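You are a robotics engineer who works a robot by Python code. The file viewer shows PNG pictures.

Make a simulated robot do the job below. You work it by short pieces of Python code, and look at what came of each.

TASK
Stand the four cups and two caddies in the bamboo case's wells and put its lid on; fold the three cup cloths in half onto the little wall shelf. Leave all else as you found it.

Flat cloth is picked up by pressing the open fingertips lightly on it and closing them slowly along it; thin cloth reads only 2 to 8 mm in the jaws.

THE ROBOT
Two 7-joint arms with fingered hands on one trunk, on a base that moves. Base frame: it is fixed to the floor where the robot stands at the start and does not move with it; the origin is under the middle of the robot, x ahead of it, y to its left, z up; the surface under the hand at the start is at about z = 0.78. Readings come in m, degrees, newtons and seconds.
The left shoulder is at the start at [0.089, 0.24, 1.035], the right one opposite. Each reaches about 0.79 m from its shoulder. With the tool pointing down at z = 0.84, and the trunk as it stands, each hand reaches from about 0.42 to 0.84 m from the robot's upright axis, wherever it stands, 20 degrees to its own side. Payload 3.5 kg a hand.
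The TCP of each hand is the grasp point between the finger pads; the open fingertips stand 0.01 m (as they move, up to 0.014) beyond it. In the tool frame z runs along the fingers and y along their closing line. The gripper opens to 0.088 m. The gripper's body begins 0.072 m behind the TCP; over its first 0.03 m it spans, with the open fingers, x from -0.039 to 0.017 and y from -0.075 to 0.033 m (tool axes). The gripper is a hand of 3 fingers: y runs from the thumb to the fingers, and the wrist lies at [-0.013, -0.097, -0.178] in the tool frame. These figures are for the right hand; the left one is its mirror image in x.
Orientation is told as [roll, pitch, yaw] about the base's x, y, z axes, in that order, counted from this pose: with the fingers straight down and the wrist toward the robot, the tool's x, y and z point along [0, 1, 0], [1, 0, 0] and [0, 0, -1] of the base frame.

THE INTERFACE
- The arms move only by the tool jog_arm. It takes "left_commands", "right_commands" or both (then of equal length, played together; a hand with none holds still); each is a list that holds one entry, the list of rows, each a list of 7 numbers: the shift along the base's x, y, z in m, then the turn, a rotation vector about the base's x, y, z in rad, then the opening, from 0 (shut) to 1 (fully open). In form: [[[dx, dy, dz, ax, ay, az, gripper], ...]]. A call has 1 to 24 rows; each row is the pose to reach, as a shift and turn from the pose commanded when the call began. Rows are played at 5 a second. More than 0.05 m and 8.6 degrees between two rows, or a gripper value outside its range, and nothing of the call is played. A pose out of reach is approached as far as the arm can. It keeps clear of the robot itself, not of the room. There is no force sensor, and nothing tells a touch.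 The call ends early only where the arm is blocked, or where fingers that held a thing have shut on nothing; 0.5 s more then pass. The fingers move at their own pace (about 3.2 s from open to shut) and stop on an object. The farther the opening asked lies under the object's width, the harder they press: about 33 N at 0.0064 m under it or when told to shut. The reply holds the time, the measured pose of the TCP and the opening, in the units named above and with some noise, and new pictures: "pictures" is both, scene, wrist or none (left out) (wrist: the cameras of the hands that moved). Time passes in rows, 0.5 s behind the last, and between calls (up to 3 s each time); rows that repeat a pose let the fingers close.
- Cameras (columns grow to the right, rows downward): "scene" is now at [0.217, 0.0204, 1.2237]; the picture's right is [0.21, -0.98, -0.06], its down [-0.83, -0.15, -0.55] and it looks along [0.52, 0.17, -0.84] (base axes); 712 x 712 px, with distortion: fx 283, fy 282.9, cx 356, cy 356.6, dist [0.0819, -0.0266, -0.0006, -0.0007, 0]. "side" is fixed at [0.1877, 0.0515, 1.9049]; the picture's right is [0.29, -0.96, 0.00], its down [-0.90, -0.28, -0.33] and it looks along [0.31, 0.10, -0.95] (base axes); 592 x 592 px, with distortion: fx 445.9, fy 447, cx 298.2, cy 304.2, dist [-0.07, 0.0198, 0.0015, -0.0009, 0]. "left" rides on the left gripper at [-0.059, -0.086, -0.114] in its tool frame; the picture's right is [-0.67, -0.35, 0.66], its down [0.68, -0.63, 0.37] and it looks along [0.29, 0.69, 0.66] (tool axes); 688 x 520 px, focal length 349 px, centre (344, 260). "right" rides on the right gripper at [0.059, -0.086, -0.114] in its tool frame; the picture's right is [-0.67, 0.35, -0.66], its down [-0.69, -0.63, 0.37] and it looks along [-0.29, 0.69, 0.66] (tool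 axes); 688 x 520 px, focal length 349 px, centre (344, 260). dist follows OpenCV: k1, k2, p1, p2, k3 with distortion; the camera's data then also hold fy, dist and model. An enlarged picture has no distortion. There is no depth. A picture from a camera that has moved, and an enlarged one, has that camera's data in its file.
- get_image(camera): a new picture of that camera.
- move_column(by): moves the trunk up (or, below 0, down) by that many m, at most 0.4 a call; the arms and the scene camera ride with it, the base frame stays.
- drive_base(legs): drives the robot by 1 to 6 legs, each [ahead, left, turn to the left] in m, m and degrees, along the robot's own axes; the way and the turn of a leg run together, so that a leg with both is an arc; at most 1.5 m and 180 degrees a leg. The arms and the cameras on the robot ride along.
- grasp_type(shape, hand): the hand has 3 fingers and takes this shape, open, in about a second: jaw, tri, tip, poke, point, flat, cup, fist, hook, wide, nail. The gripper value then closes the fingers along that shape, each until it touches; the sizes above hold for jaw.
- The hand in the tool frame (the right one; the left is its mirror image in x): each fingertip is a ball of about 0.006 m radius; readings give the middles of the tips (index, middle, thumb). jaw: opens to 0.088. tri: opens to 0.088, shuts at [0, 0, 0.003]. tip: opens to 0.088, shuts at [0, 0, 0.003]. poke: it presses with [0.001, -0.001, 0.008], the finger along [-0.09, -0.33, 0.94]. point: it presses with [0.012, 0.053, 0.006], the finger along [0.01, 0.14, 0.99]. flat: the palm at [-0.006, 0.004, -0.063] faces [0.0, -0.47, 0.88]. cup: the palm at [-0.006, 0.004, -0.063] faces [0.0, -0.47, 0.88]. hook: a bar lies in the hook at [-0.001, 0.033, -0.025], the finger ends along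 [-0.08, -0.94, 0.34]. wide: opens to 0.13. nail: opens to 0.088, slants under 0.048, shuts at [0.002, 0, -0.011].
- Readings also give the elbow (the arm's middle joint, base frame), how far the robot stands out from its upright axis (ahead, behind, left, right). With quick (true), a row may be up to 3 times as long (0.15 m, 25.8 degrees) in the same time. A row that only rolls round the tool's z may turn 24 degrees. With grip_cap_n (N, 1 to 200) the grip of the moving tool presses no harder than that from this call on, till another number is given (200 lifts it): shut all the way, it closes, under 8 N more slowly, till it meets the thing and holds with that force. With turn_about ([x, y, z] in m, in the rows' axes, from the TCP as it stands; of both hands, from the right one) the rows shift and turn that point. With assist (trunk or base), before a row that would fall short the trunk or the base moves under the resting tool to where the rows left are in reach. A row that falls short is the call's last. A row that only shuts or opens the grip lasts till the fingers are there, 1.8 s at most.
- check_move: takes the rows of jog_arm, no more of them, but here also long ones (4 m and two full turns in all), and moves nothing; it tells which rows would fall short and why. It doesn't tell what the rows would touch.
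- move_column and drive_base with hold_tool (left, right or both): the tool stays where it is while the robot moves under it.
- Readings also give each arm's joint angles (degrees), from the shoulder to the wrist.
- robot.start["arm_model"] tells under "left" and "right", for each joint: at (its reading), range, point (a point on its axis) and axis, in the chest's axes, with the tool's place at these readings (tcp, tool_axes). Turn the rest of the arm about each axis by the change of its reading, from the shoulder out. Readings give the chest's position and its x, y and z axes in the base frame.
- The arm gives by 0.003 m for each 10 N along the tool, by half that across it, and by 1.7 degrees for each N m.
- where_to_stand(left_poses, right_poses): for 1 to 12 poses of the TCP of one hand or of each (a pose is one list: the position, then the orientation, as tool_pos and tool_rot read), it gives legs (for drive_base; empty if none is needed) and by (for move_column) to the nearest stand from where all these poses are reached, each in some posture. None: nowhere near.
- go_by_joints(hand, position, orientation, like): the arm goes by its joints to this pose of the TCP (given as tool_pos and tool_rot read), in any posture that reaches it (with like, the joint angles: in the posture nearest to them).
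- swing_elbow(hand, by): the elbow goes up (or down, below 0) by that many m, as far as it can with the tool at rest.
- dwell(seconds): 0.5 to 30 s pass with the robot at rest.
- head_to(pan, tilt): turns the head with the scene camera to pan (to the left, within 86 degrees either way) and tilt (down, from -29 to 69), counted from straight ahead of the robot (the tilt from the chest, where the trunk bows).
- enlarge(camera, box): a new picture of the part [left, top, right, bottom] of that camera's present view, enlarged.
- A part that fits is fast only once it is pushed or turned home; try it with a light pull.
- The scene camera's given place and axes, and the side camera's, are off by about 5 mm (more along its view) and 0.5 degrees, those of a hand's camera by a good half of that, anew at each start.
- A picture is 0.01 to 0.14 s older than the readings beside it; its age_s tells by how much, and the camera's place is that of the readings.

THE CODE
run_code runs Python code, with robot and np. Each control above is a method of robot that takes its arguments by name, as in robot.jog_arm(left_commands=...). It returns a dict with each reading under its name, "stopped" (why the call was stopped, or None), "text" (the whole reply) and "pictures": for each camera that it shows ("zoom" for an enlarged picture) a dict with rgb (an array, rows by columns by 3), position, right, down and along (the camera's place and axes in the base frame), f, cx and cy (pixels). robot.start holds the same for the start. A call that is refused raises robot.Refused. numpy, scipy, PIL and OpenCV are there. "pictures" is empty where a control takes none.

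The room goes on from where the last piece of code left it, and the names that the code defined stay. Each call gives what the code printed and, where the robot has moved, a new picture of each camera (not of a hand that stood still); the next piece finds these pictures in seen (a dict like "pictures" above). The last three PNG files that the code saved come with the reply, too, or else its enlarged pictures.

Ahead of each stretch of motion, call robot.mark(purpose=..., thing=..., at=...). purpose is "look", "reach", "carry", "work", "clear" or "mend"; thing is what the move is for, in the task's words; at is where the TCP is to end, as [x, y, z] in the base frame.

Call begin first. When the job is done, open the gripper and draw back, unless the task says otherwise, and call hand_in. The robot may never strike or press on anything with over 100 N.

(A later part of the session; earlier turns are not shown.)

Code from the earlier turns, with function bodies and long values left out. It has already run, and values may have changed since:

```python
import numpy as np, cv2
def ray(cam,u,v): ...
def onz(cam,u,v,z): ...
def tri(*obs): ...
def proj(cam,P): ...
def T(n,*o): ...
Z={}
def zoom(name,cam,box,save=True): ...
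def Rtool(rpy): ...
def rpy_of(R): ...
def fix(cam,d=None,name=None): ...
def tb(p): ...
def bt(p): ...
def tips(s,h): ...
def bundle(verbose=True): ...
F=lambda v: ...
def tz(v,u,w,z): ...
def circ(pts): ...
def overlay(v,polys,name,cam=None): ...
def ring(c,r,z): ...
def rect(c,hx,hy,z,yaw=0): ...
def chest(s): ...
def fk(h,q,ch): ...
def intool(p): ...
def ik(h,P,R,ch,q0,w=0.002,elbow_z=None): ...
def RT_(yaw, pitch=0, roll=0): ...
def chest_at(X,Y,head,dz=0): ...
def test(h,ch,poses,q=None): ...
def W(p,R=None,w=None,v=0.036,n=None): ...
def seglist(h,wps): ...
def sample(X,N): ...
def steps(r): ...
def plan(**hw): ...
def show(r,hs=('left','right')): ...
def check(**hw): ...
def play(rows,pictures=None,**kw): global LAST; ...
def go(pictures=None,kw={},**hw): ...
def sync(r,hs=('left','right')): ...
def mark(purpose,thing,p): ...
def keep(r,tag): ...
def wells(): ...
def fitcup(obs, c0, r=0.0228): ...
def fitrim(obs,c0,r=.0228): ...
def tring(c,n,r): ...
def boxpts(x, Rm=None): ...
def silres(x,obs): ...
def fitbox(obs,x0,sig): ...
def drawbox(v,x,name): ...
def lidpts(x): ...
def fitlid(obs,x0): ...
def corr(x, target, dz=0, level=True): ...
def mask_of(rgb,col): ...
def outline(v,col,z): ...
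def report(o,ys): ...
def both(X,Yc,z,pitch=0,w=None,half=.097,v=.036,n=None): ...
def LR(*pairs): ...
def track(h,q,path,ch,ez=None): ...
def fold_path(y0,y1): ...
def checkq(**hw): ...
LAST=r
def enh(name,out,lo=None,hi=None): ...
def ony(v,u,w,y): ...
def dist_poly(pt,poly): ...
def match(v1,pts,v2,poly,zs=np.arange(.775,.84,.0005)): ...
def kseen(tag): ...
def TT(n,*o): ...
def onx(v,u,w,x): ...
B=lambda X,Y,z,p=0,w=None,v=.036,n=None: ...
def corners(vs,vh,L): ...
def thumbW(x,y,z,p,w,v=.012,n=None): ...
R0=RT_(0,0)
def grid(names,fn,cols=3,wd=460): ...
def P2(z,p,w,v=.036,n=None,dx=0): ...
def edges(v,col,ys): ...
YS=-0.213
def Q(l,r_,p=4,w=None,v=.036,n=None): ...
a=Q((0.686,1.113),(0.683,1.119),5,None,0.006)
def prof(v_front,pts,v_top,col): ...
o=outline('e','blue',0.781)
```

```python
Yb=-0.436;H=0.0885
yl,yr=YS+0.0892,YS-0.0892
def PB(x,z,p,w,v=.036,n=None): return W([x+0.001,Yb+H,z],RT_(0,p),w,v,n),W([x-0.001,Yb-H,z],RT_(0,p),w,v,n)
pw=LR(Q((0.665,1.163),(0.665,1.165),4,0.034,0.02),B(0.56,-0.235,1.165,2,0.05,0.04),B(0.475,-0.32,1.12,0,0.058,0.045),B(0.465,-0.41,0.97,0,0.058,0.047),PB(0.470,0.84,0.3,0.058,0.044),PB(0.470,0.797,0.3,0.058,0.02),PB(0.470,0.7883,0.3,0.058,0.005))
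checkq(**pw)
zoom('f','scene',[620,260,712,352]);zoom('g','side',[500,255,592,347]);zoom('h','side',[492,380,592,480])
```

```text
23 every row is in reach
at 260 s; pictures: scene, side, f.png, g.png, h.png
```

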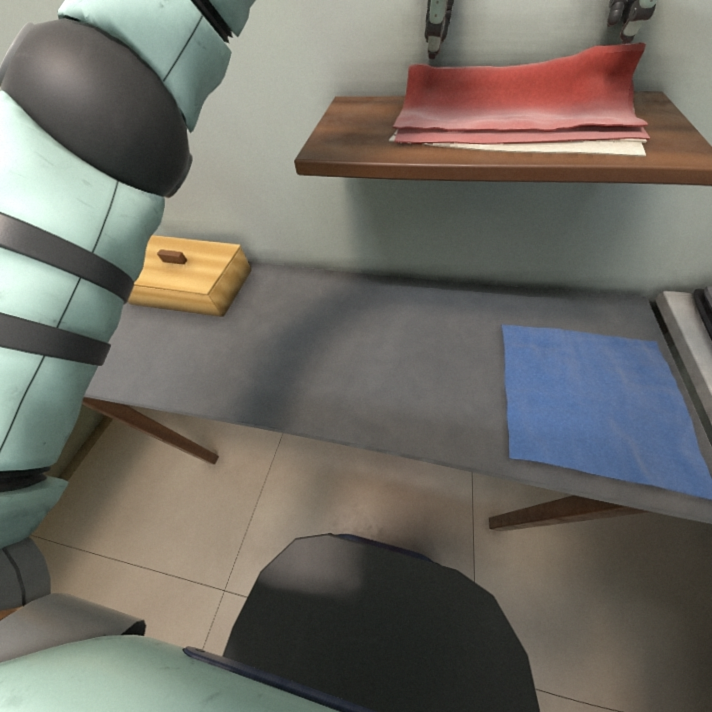

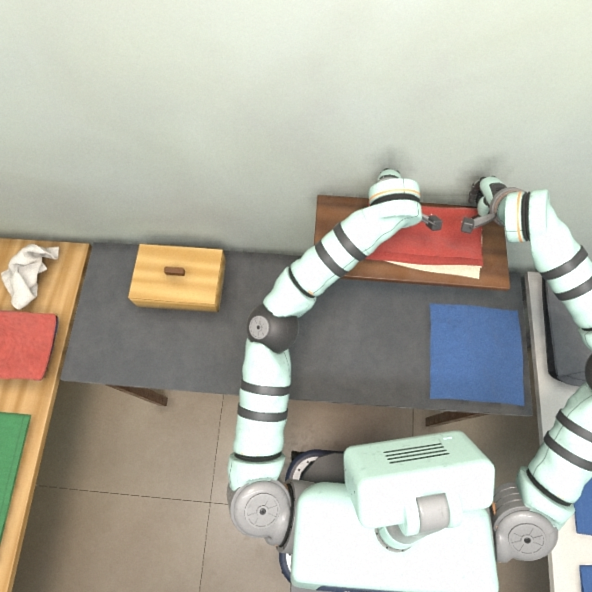

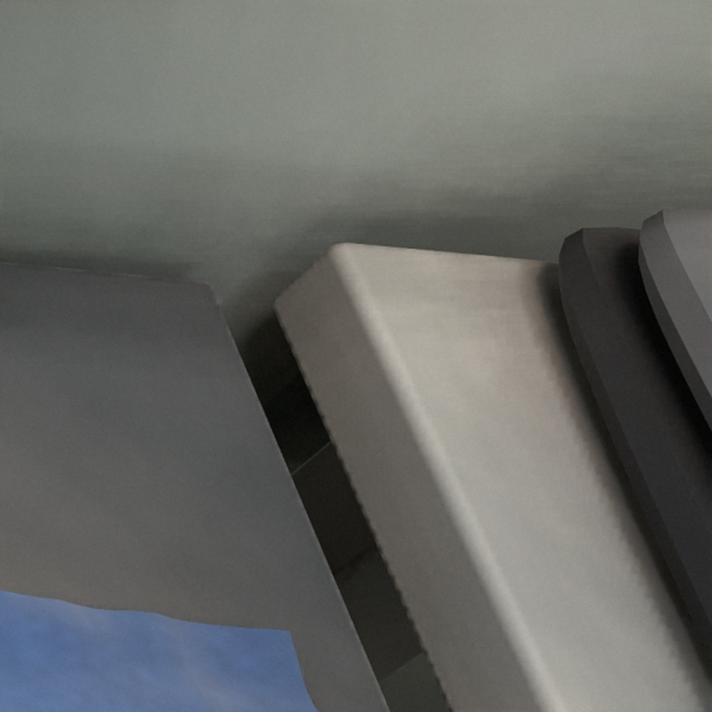

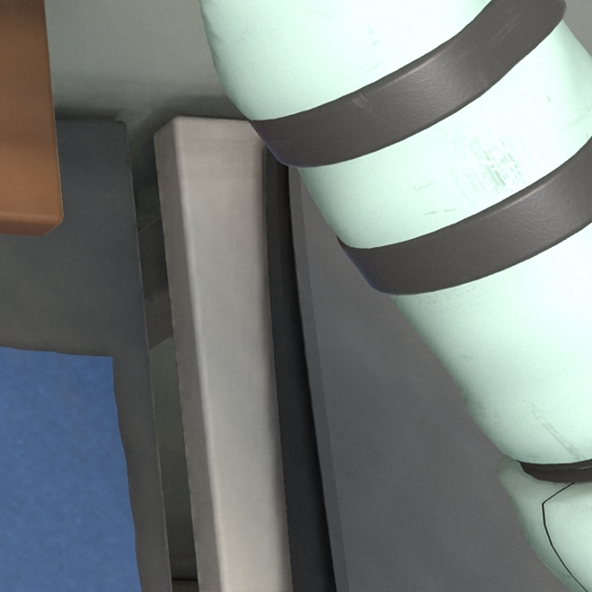

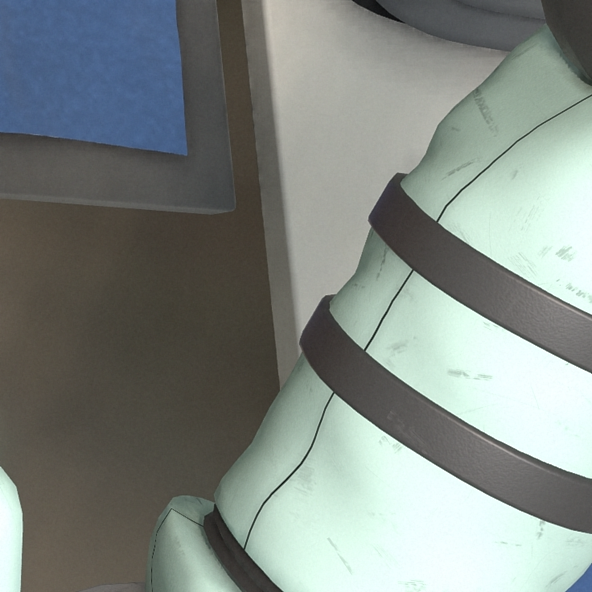

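```python
print('stack top',onx('f',664,211,0.722))
ch=chest(LAST)
ql=track('left',np.array(LAST['left_joint angles']),[(0.683,yl,1.14,5),(0.56,-0.146,1.165,2),(0.475,-0.232,1.12,0),(0.465,-0.32,.97,0),(0.471,-0.3475,.788,0)],ch)
qr=track('right',np.array(LAST['right_joint angles']),[(0.68,yr,1.146,5),(0.56,-0.324,1.165,2),(0.475,-0.408,1.12,0),(0.465,-0.498,.97,0),(0.469,-0.5245,.788,0)],ch)
```

```text
stack top [ 0.722  -0.6374  0.8158]
left [ 0.683  -0.1238  1.14    5.    ] err 0 0.0 [ 120.   31.  -48.   54.   93. -114.   81.] elb [0.4  0.07 1.16] wr [ 0.57 -0.11  1.31]
left [ 0.56  -0.146  1.165  2.   ] err 0 0.0 [ 128.   41.  -57.   81.  122. -131.  112.] elb [0.38 0.11 1.2 ] wr [ 0.46 -0.13  1.34]
left [ 0.475 -0.232  1.12   0.   ] err 0 0.0 [ 135.   33.  -65.   90.  129. -128.  131.] elb [0.37 0.06 1.22] wr [ 0.38 -0.22  1.3 ]
left [ 0.465 -0.32   0.97   0.   ] err 0 0.0 [ 124.   15.  -72.   88.  109. -119.  139.] elb [ 0.39 -0.02  1.14] wr [ 0.37 -0.31  1.15]
left [ 0.471  -0.3475  0.788   0.    ] err 0 0.0 [ 106.    2.  -85.   80.   84. -105.  137.] elb [ 0.39 -0.05  1.02] wr [ 0.37 -0.33  0.97]
right [ 0.68   -0.3022  1.146   5.    ] err 0 0.0 [ 134.   53.  -87.   66. -117.   90. -163.] elb [ 0.35 -0.48  1.22] wr [ 0.57 -0.31  1.31]
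right [ 0.56  -0.324  1.165  2.   ] err 0 0.0 [ 142.   69.  -87.   94. -116.  101. -156.] elb [ 0.3  -0.55  1.24] wr [ 0.46 -0.34  1.34]
right [ 0.475 -0.408  1.12   0.   ] err 0 0.0 [ 142.   93.  -86.  117. -114.  103. -157.] elb [ 0.22 -0.64  1.2 ] wr [ 0.38 -0.42  1.3 ]
right [ 0.465 -0.498  0.97   0.   ] err 0 0.0 [ 126.  113.  -98.  132. -119.   75. -152.] elb [ 0.14 -0.68  1.14] wr [ 0.37 -0.51  1.15]
right [ 0.469  -0.5245  0.788   0.    ] err 0 0.0 [ 104.  105. -116.  129. -150.   43. -116.] elb [ 0.18 -0.68  1.12] wr [ 0.37 -0.54  0.97]
at 260 s; pictures: none, as the robot has not moved
```

```python
mark('reach','blue cup cloth',[0.488,Yb,0.7883])
r=go(kw=dict(grip_cap_n=30),**pw)
r=go(kw=dict(grip_cap_n=30),**LR(PB(0.489,0.7883,0.3,0.0,n=11),PB(0.489,0.7883,0.3,0.0,n=3)))
print(r['left_fingertips'],r['right_fingertips'])
zoom('l','left',[270,220,450,400])
zoom('r','right',[240,220,420,400])
zoom('a','side',[415,285,545,415]);edges('a','blue',[-.33,-.3475,-.39,-.436,-.48,-.5245])
```

```text
t 264.8 stopped None
left tab [ 0.4702 -0.3477  0.7906] err mm [-0.8 -0.2  2.3] rpy [ 0.2 -0.6 -0.1] open 0.0594 elbow [ 0.39  -0.052  1.016] q [104.4, 2.0, -82.5, 80.4, 82.7, -108.2, 137.8]
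right tab [ 0.4681 -0.5252  0.7898] err mm [-0.9 -0.7  1.5] rpy [ 0.1 -0.6  0.2] open 0.0578 elbow [ 0.173 -0.682  1.124] q [103.0, 105.7, -114.7, 130.0, -150.8, 43.0, -116.4]
t 269.3 stopped None
left tab [ 0.4882 -0.3482  0.7897] err mm [-1.8 -0.7  1.4] rpy [ 0.2 -0.2 -0.1] open 0.0 elbow [ 0.391 -0.05   1.014] q [103.9, 2.1, -81.7, 76.8, 81.2, -105.5, 133.2]
right tab [ 0.4869 -0.5252  0.7892] err mm [-1.1 -0.7  0.9] rpy [ 0.2 -0.5  0.2] open 0.0081 elbow [ 0.189 -0.679  1.123] q [103.1, 102.7, -113.7, 126.4, -147.9, 42.2, -117.5]
[[-0.0056, -0.0015, 0.0023], [0.0099, -0.0008, 0.0022], [0.0019, 0.0027, 0.0019]] [[0.0041, 0.0106, 0.0017], [-0.0098, 0.0095, 0.0014], [0.001, -0.0008, -0.0001]]
a [(-0.33, 0.3852, 0.5944), (-0.3475, 0.3451, 0.5965), (-0.39, 0.3586, 0.6019), (-0.436, 0.3701, 0.6051), (-0.48, 0.3822, 0.6068), (-0.5245, 0.396, 0.6092)]
at 269 s; pictures: scene, right, left, side, l.png, r.png, a.png
```

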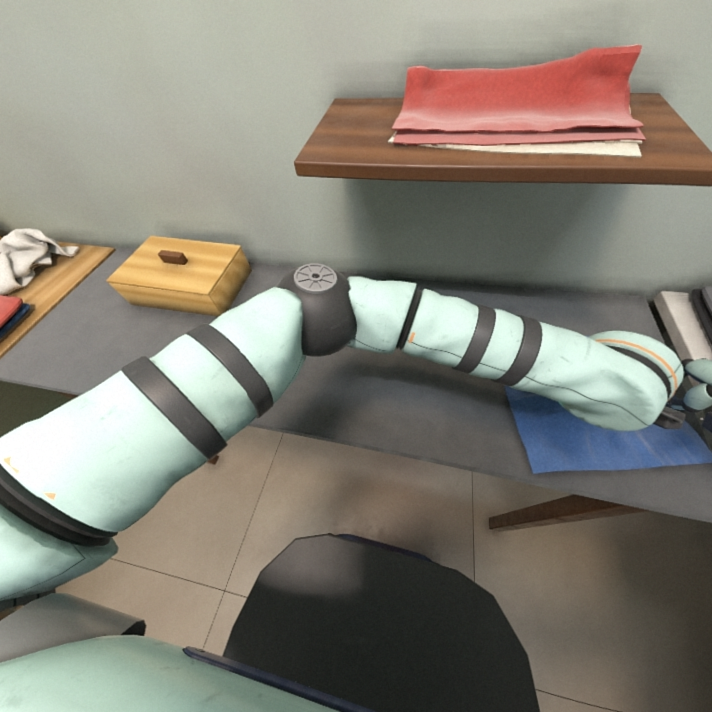

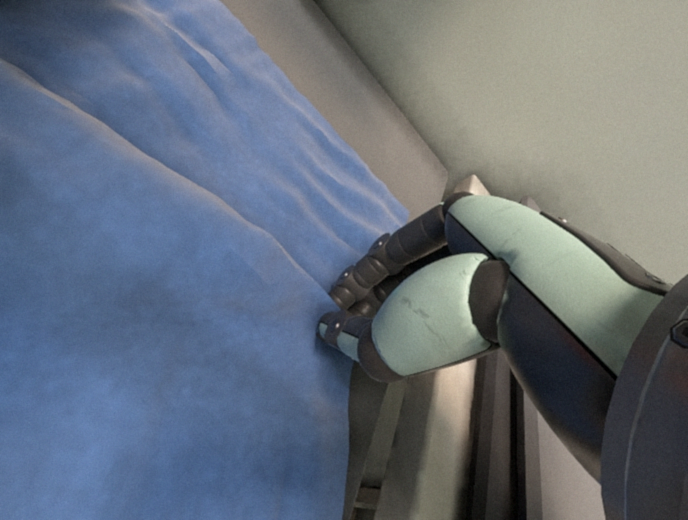

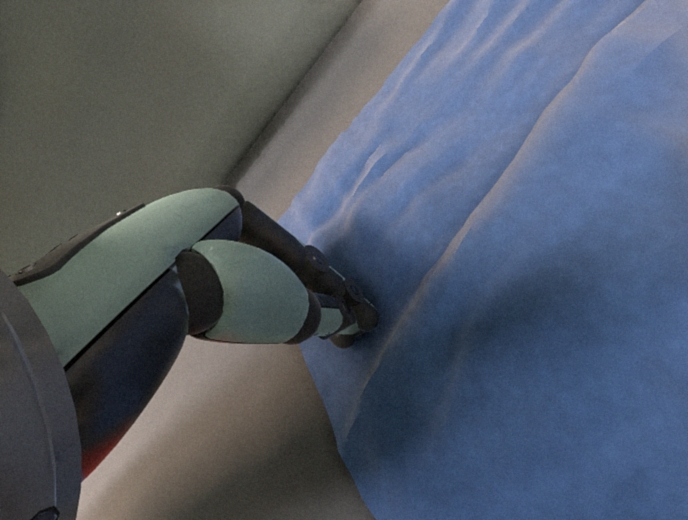

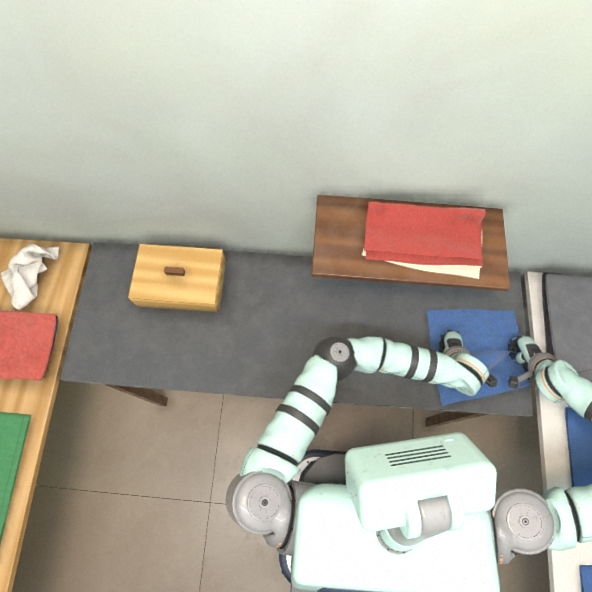

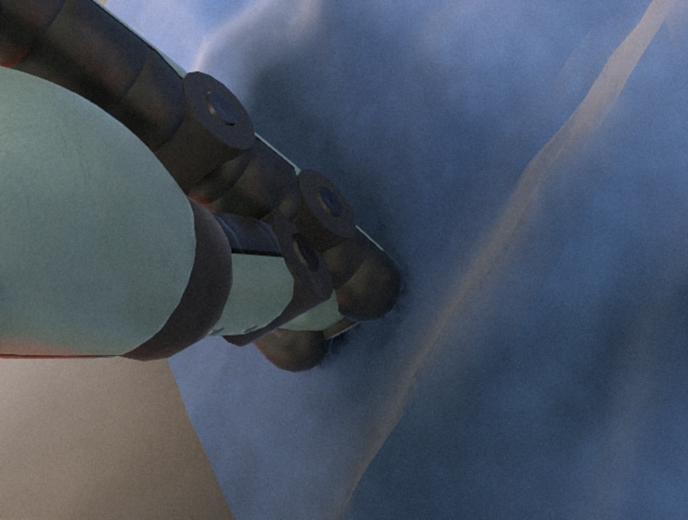

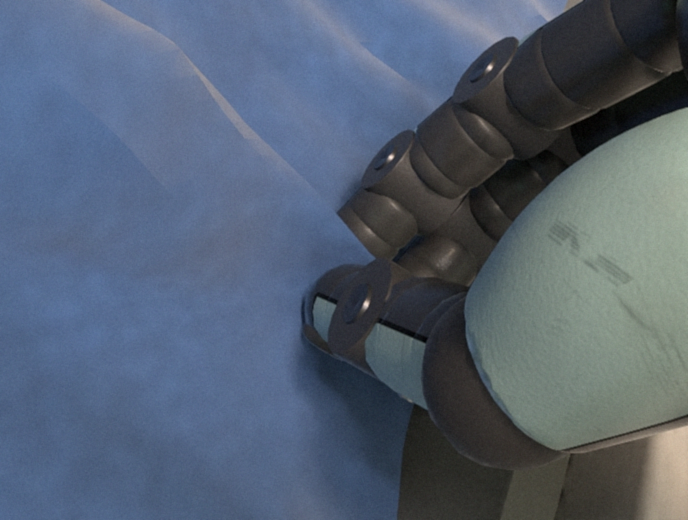

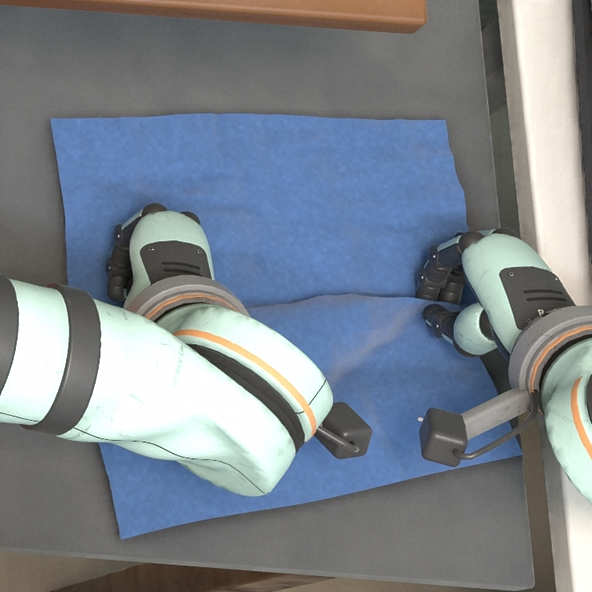

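```python
kseen('s6')
for u,w in [(344,448),(385,340),(450,250),(520,145)]: print('ridge',tz('s6_left',u,w,0.786))
for u,w in [(300,348),(340,450),(372,517)]: print('edge',tz('s6_left',u,w,0.782))
print('corners',tz('a',51,119,.781),tz('a',120,539,.781),tz('a',445,120,.781),tz('a',521,456,.781))
print('ridge top view',tz('a',250,306,.788),tz('a',340,295,.792),tz('a',415,298,.795))
```

```text
ridge [ 0.4499 -0.3178  0.786 ]
ridge [ 0.4737 -0.3551  0.786 ]
ridge [ 0.4845 -0.3981  0.786 ]
ridge [ 0.4983 -0.4439  0.786 ]
edge [ 0.5058 -0.3093  0.782 ]
edge [ 0.4519 -0.3125  0.782 ]
edge [ 0.4265 -0.3163  0.782 ]
corners [ 0.5914 -0.306   0.781 ] [ 0.3443 -0.3416  0.781 ] [ 0.6105 -0.5441  0.781 ] [ 0.4099 -0.5716  0.781 ]
ridge top view [ 0.4834 -0.4182  0.788 ] [ 0.4932 -0.4693  0.792 ] [ 0.4942 -0.5113  0.795 ]
at 269 s; pictures: none, as the robot has not moved
```

```python
yl=-0.349;Rq=RT_(0,1.1)
mark('mend','blue cup cloth',[0.485,yl,0.7883])
r=go(left=[W([0.489,yl,0.797],RT_(0,0.5),0.004,n=1),W([0.475,yl,0.803],Rq,0.032,n=5),W([0.463,yl,0.800],Rq,0.058,n=5),W([0.463,yl,0.7883],Rq,0.058,n=3),W([0.463,yl,0.7883],Rq,0.058,n=1),W([0.485,yl,0.7883],RT_(0,0.7),0.0,n=11),W([0.485,yl,0.7883],RT_(0,0.7),0.0,n=3)],kw=dict(grip_cap_n=30))
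print(r['left_fingertips'],r['right_fingertips'])
zoom('l','left',[270,220,450,400])
zoom('a','side',[415,285,545,415]);edges('a','blue',[-.33,-.3475,-.39,-.436,-.48,-.5245])
```

```text
t 276.2 stopped None
left tab [ 0.4837 -0.3495  0.7906] err mm [-1.3 -0.5  2.3] rpy [ 0.  -1.  -0.1] open 0.0035 elbow [ 0.39  -0.052  1.014] q [104.0, 1.9, -81.9, 77.8, 80.9, -106.4, 134.9]
[[-0.0049, 0.0086, 0.003], [0.01, 0.0055, 0.0007], [-0.0003, 0.0, -0.0006]] [[0.0041, 0.0106, 0.0017], [-0.0098, 0.0095, 0.0014], [0.001, -0.0008, -0.0001]]
a [(-0.33, 0.4798, 0.5976), (-0.3475, 0.5274, 0.599), (-0.39, 0.5321, 0.6051), (-0.436, 0.4605, 0.6086), (-0.48, 0.4169, 0.61), (-0.5245, 0.3994, 0.6124)]
at 276 s; pictures: scene, left, side, l.png, a.png
```

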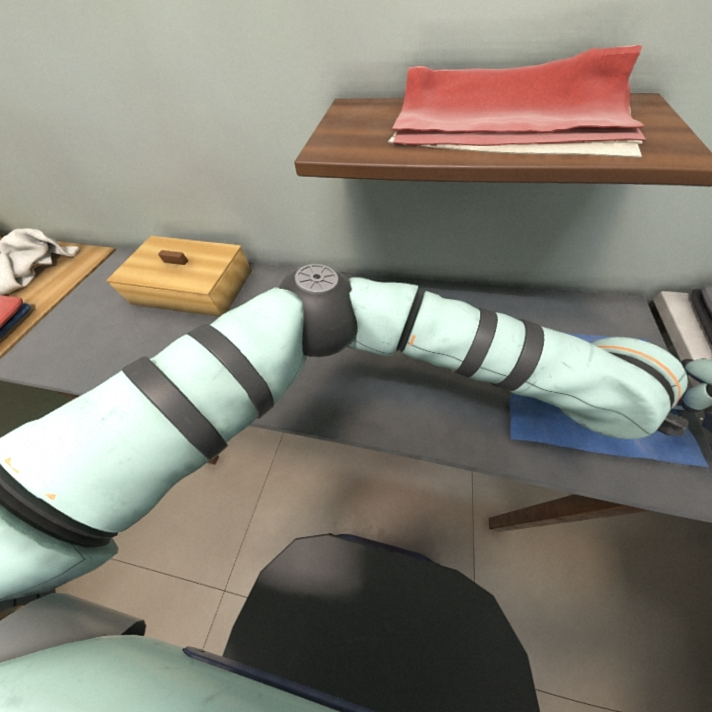

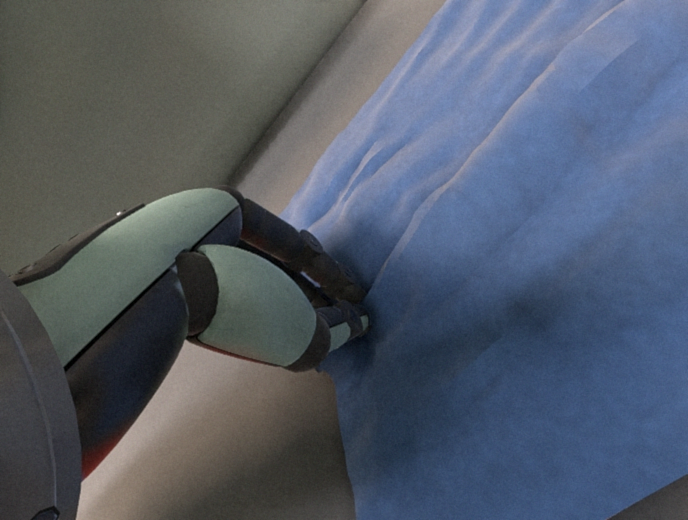

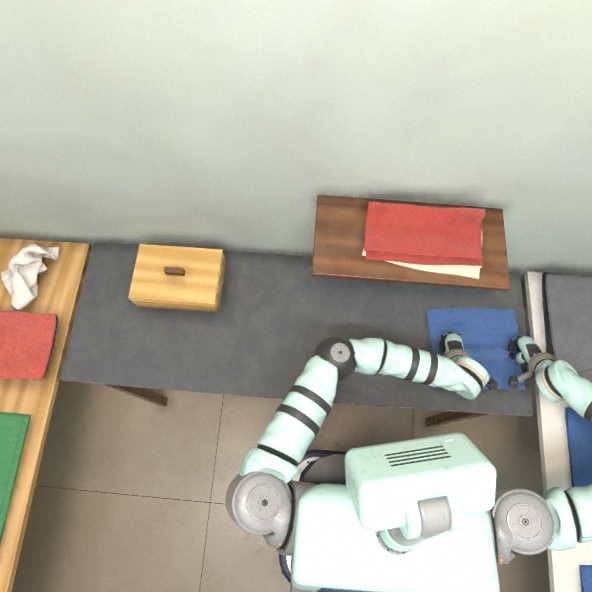

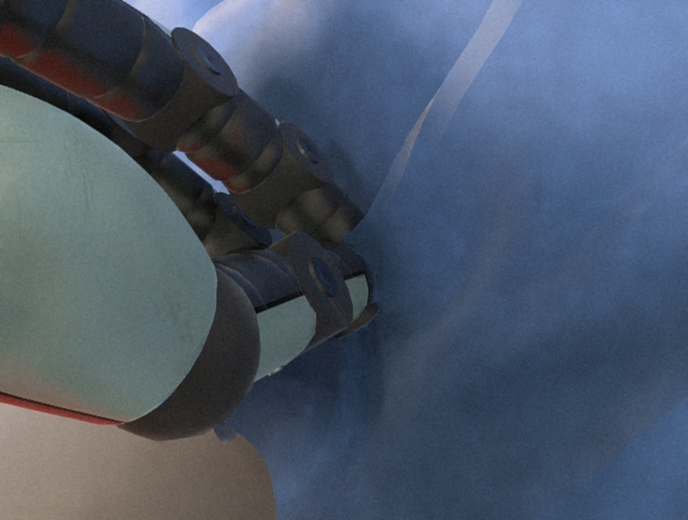

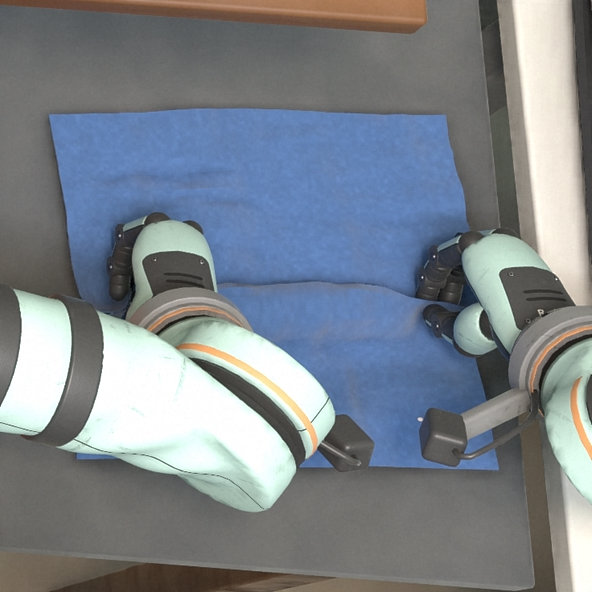

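```python
H=0.0885;Yc=-0.425
mark('carry','blue cup cloth',[0.485,Yc,0.95])
r=go(left=[W([0.485,-0.349,0.81],R0,None,0.008),W([0.485,-0.436+H,0.87],R0,None,0.018),W([0.484,Yc+H,0.95],R0,None,0.025)],
     right=[W([0.487,-0.5245,0.81],R0,None,0.008),W([0.486,-0.436-H,0.87],R0,None,0.018),W([0.484,Yc-H,0.95],R0,None,0.025)])
zoom('a','side',[430,285,560,415])
```

```text
t 279.6 stopped None
left tab [ 0.4841 -0.3365  0.9499] err mm [ 0.1 -0.  -0.1] rpy [ 0.  -0.2 -0. ] open 0.0032 elbow [ 0.394 -0.035  1.114] q [119.8, 10.4, -70.8, 82.4, 103.5, -119.1, 135.4]
right tab [ 0.4835 -0.5136  0.9498] err mm [-0.5 -0.1 -0.2] rpy [ 0.1 -0.5  0.1] open 0.0078 elbow [ 0.14  -0.682  1.141] q [118.1, 112.6, -95.4, 129.0, -118.6, 68.2, -151.5]
at 280 s; pictures: scene, right, left, side, a.png
```

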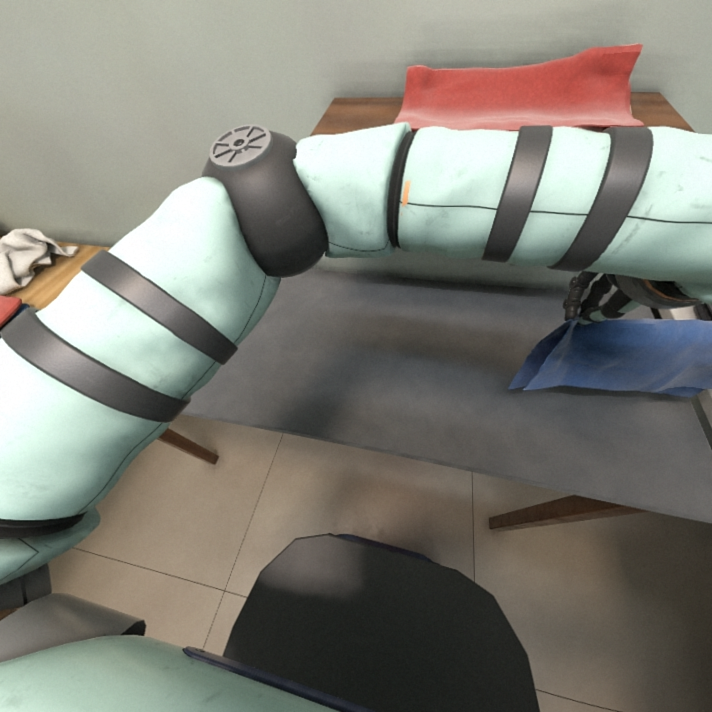

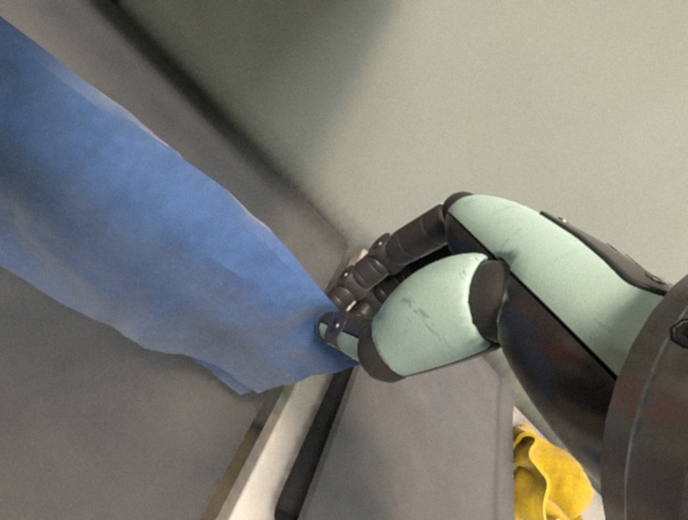

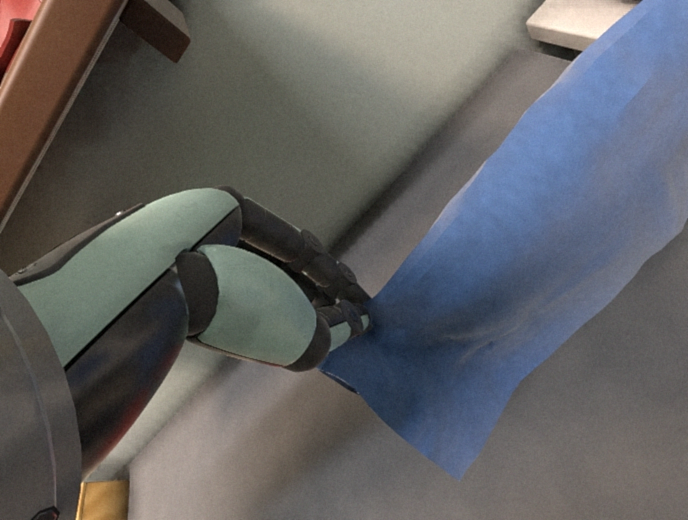

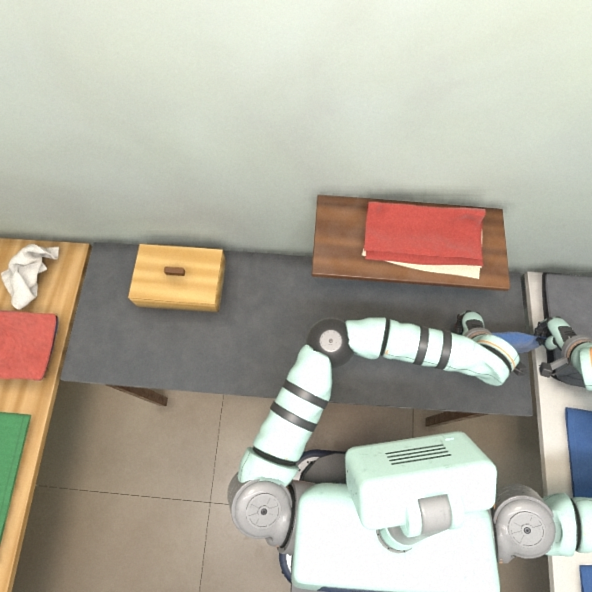

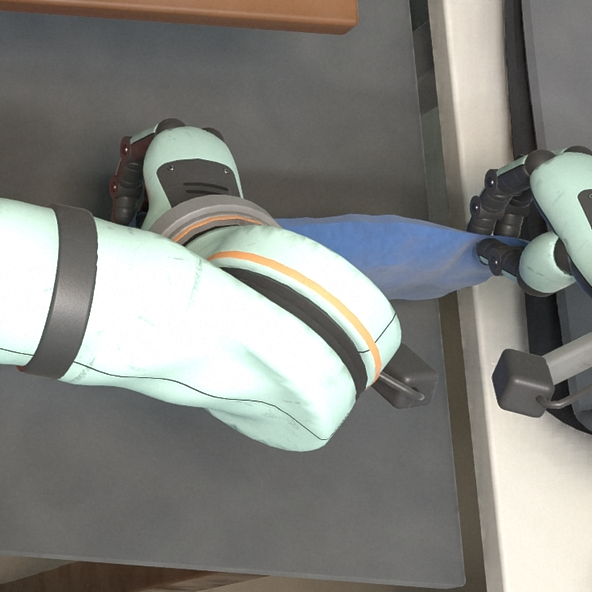

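```python
YS=-0.211;H=0.089;yl,yr=YS+H,YS-H
pw=LR(B(0.484,-0.35,1.07,0,None,0.035),B(0.490,-0.26,1.19,2,None,0.035),B(0.53,-0.22,1.248,5,None,0.025),Q((0.604,1.244),(0.586,1.248),5,None,0.018))
checkq(**pw)
mark('carry','blue cup cloth',[0.595,YS,1.246])
r=go(**pw)
zoom('a','side',[310,170,510,330])
zoom('b','scene',[335,0,695,200])
```

```text
19 every row is in reach
t 285.1 stopped None
left tab [ 0.6043 -0.122   1.2444] err mm [ 0.3 -0.   0.4] rpy [ 0.4 -5.   0.2] open 0.0032 elbow [0.369 0.069 1.225] q [133.4, 33.9, -48.4, 56.6, 112.8, -134.2, 94.7]
right tab [ 0.586  -0.3005  1.248 ] err mm [-0.  -0.5  0. ] rpy [ 0.1 -5.3 -0. ] open 0.0078 elbow [ 0.303 -0.499  1.273] q [147.7, 58.6, -84.5, 72.6, -119.4, 107.9, -168.6]
at 286 s; pictures: scene, right, left, side, a.png, b.png
```

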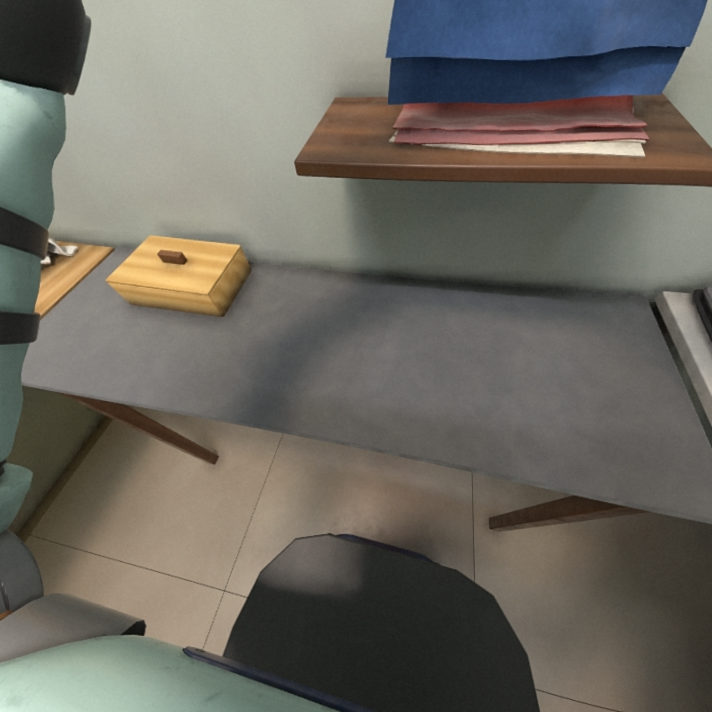

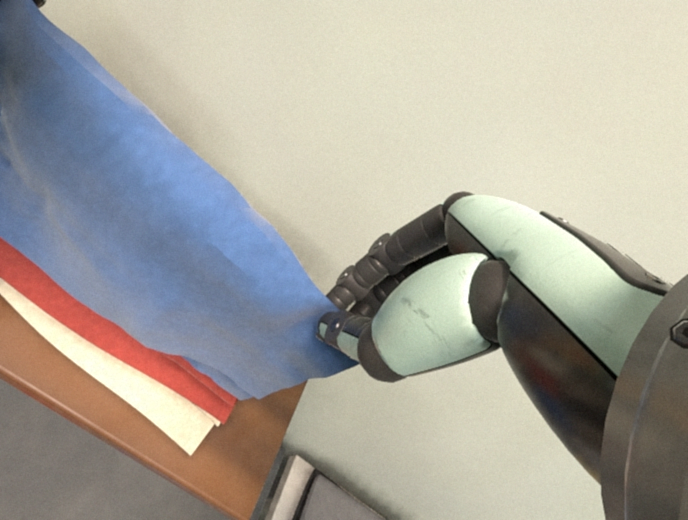

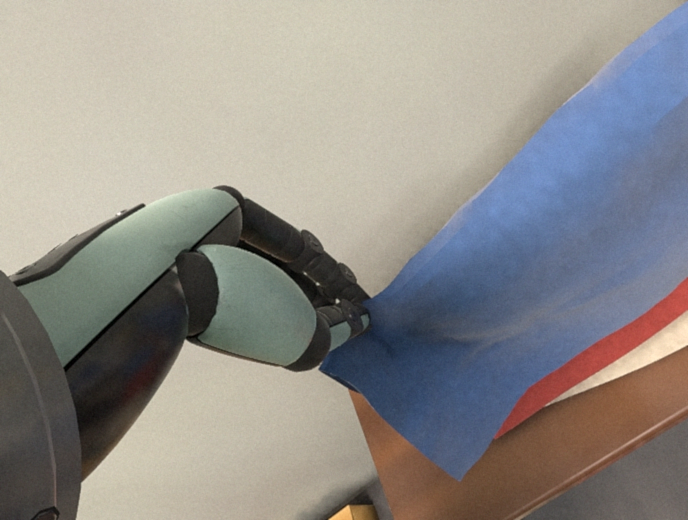

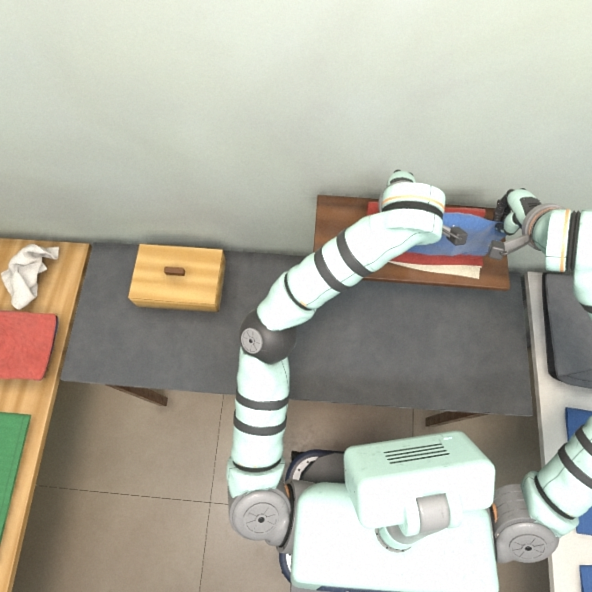

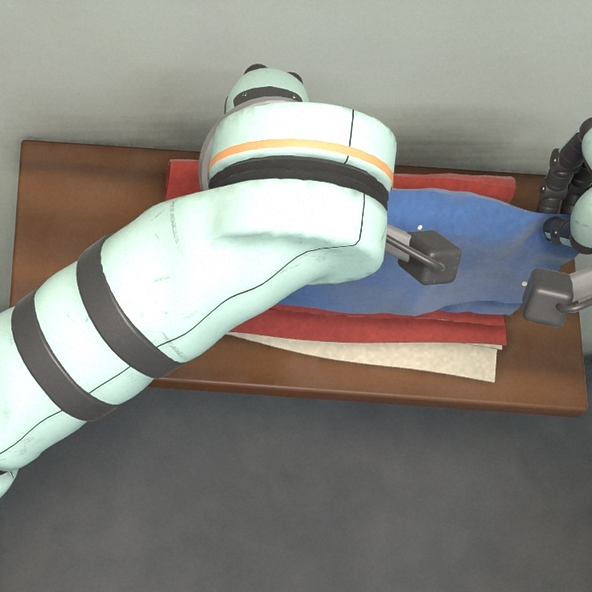

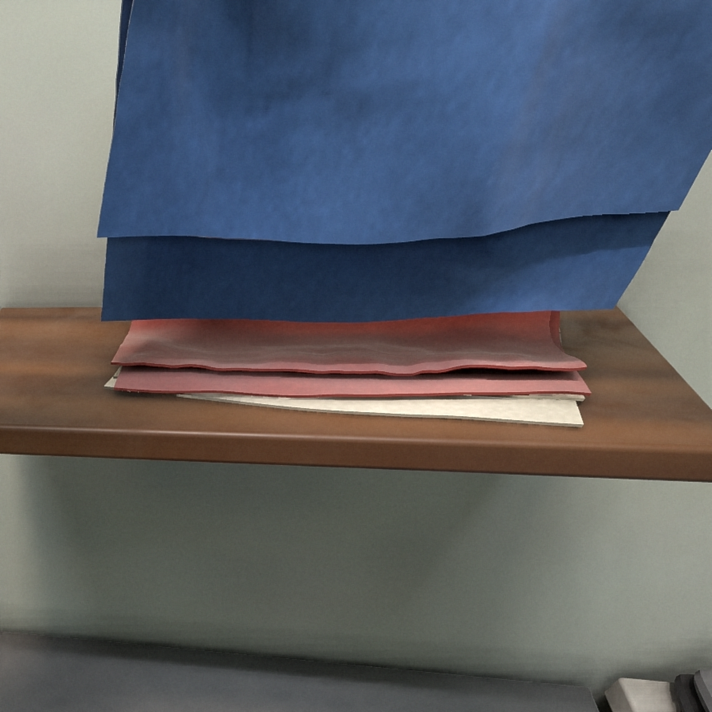

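```python
kseen('s7')
TT('nearL',('b',97,237),('s7_left',460,480))
TT('farR',('b',614,308),('s7_right',239,400))
TT('nearR',('b',678,210),('s7_right',258,399))
for X in (.565,.575,.585): print('farL',onx('b',101,320,X),'far mid',onx('b',350,322,X),'near mid',onx('b',350,245,X))
print(tz('a',400,314,1.148),tz('a',480,314,1.117))
zoom('r','right',[150,310,330,446])
```

```text
nearL [ 0.5581 -0.0908  1.1519] [0.0003, 0.0003]
farR [ 0.5955 -0.3272  1.1164] [0.0008, 0.0008]
nearR [ 0.5883 -0.3253  1.1498] [0.0011, 0.0011]
farL [ 0.565  -0.0926  1.1204] far mid [ 0.565  -0.2088  1.1201] near mid [ 0.565  -0.1991  1.1462]
farL [ 0.575  -0.091   1.1173] far mid [ 0.575  -0.2106  1.117 ] near mid [ 0.575  -0.2006  1.1439]
farL [ 0.585  -0.0895  1.1143] far mid [ 0.585  -0.2124  1.114 ] near mid [ 0.585  -0.2021  1.1416]
[ 0.5737 -0.2434  1.148 ] [ 0.5937 -0.3072  1.117 ]
at 286 s; pictures: r.png
```

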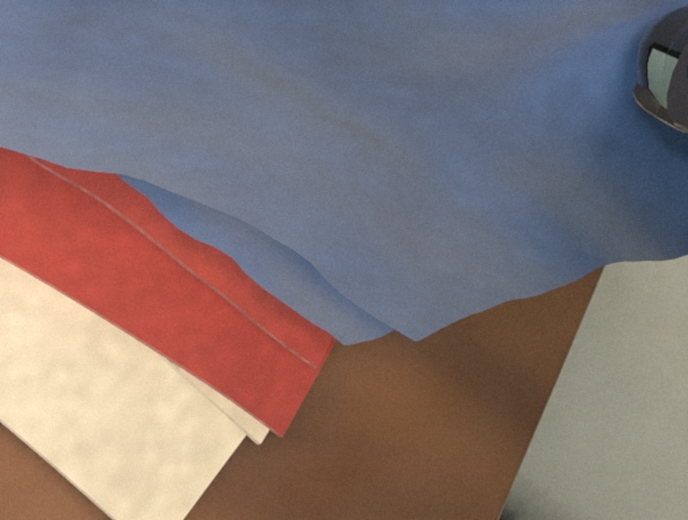

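```python
def Q2(l,r_,p=5,w=None,v=.036,n=None):
    h=np.sqrt(0.178**2-(l[0]-r_[0])**2-(l[1]-r_[1])**2)/2
    return W([l[0],YS+h,l[1]],RT_(0,p),w,v,n),W([r_[0],YS-h,r_[1]],RT_(0,p),w,v,n)
mark('work','blue cup cloth',[0.62,YS,1.192])
r=go(**LR(Q2((0.611,1.226),(0.571,1.233),4,None,0.009),Q2((0.626,1.207),(0.589,1.216),4,None,0.009),Q2((0.639,1.187),(0.599,1.197),4,None,0.009)))
zoom('a','side',[310,170,510,330])
zoom('b','scene',[335,0,695,200])
```

```text
t 287.6 stopped None
left tab [ 0.6389 -0.1249  1.1872] err mm [-0.1 -0.4  0.2] rpy [-0.1 -3.8  0.2] open 0.0032 elbow [0.389 0.074 1.189] q [126.0, 33.2, -48.2, 59.0, 105.2, -126.6, 90.9]
right tab [ 0.5992 -0.2973  1.1968] err mm [ 0.2  0.2 -0.2] rpy [-0.  -4.3 -0. ] open 0.0078 elbow [ 0.316 -0.512  1.252] q [141.9, 60.4, -83.7, 79.9, -120.0, 103.2, -161.6]
at 288 s; pictures: scene, right, left, side, a.png, b.png
```

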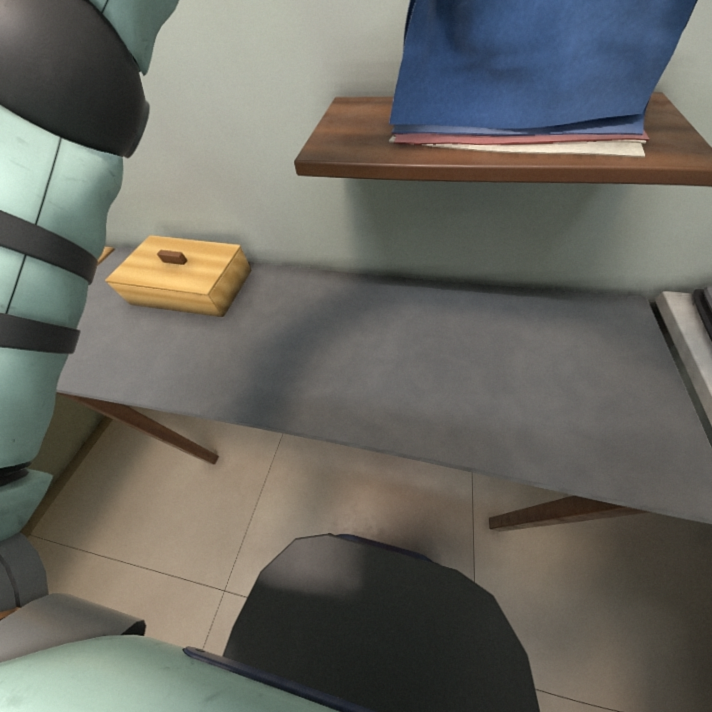

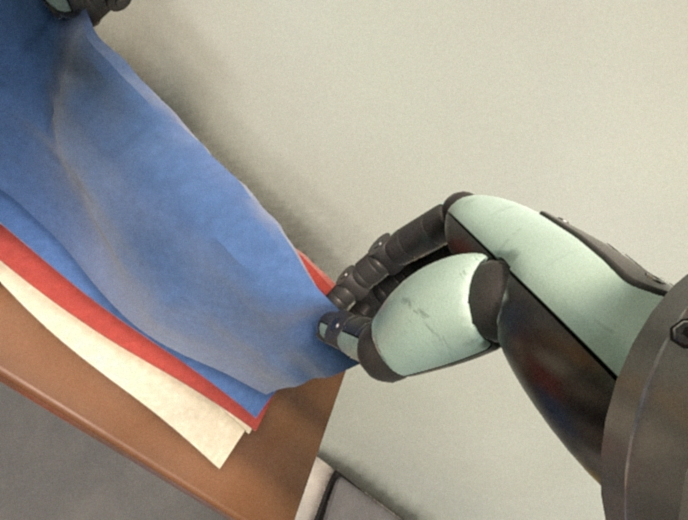

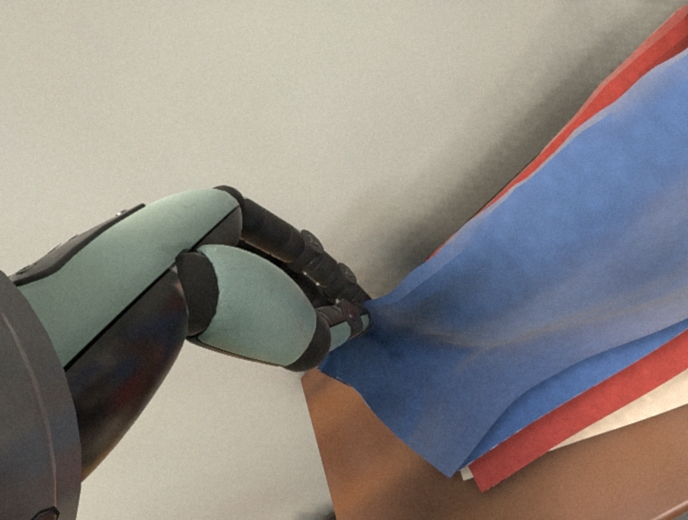

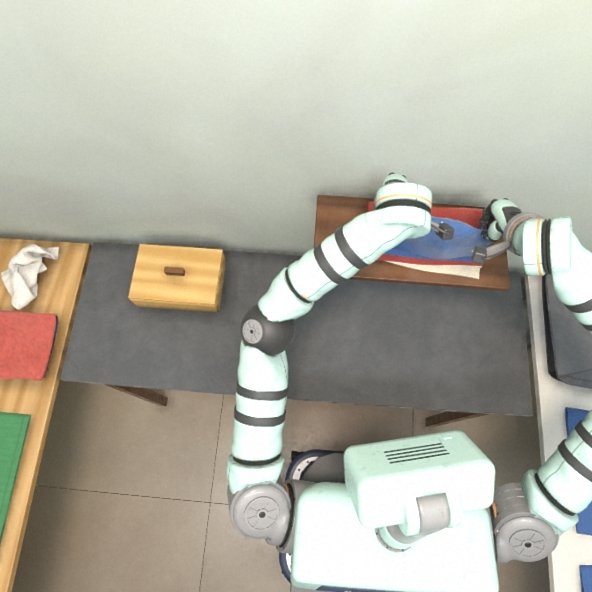

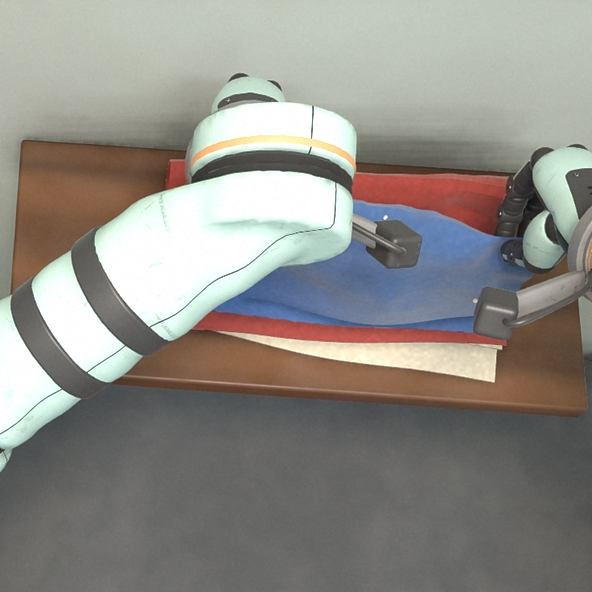

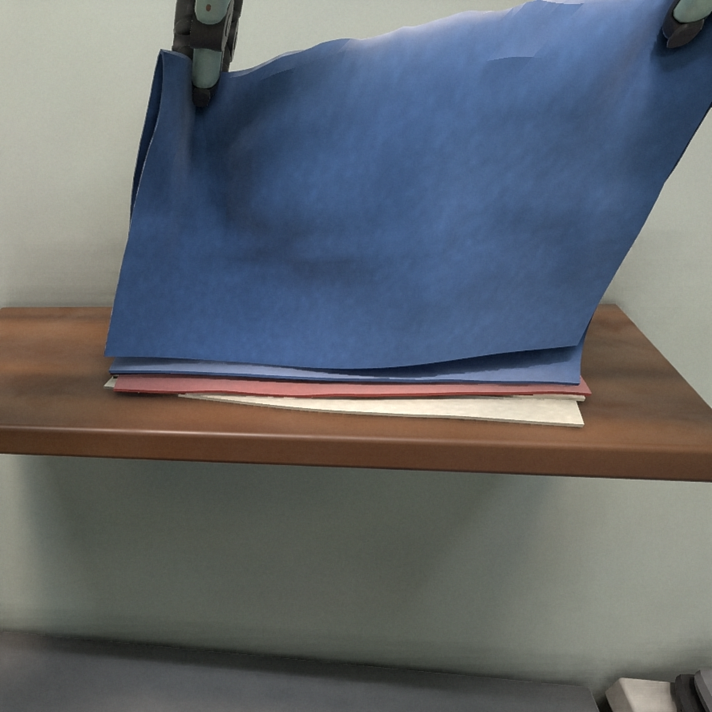

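```python
kseen('s8')
TT('nearL',('b',105,357),('s8_left',451,478))
TT('nearR',('b',579,346),('s8_right',267,394))
TT('farR',('b',579,384),('s8_right',255,417))
print('farL',tz('b',109,375,1.092))
```

```text
nearL [ 0.5937 -0.0905  1.0952] [0.0005, 0.0005]
nearR [ 0.6052 -0.3266  1.0987] [0.0008, 0.0008]
farR [ 0.5943 -0.3317  1.0868] [0.0009, 0.0009]
farL [ 0.5787 -0.0956  1.092 ]
at 288 s; pictures: none, as the robot has not moved
```

```python
mark('work','blue cup cloth',[0.691,YS,1.126])
pw=LR(Q2((0.660,1.168),(0.632,1.187),5,None,0.011),Q2((0.678,1.146),(0.664,1.164),8,None,0.011),Q2((0.690,1.124),(0.690,1.129),12,None,0.009))
r=go(**pw)
zoom('a','side',[310,170,510,330])
zoom('b','scene',[335,0,695,200])
```

```text
t 290.7 stopped None
left tab [ 0.6898 -0.1217  1.1247] err mm [-0.2  0.3  0.7] rpy [  0.1 -11.9  -0. ] open 0.0032 elbow [0.407 0.093 1.139] q [115.8, 34.4, -49.5, 66.5, 86.5, -110.2, 84.9]
right tab [ 0.6898 -0.3002  1.1292] err mm [-0.2 -0.2  0.2] rpy [  0.2 -12.3   0.1] open 0.0078 elbow [ 0.354 -0.506  1.206] q [129.4, 56.9, -82.5, 76.4, -126.4, 84.4, -152.8]
at 291 s; pictures: scene, right, left, side, a.png, b.png
```

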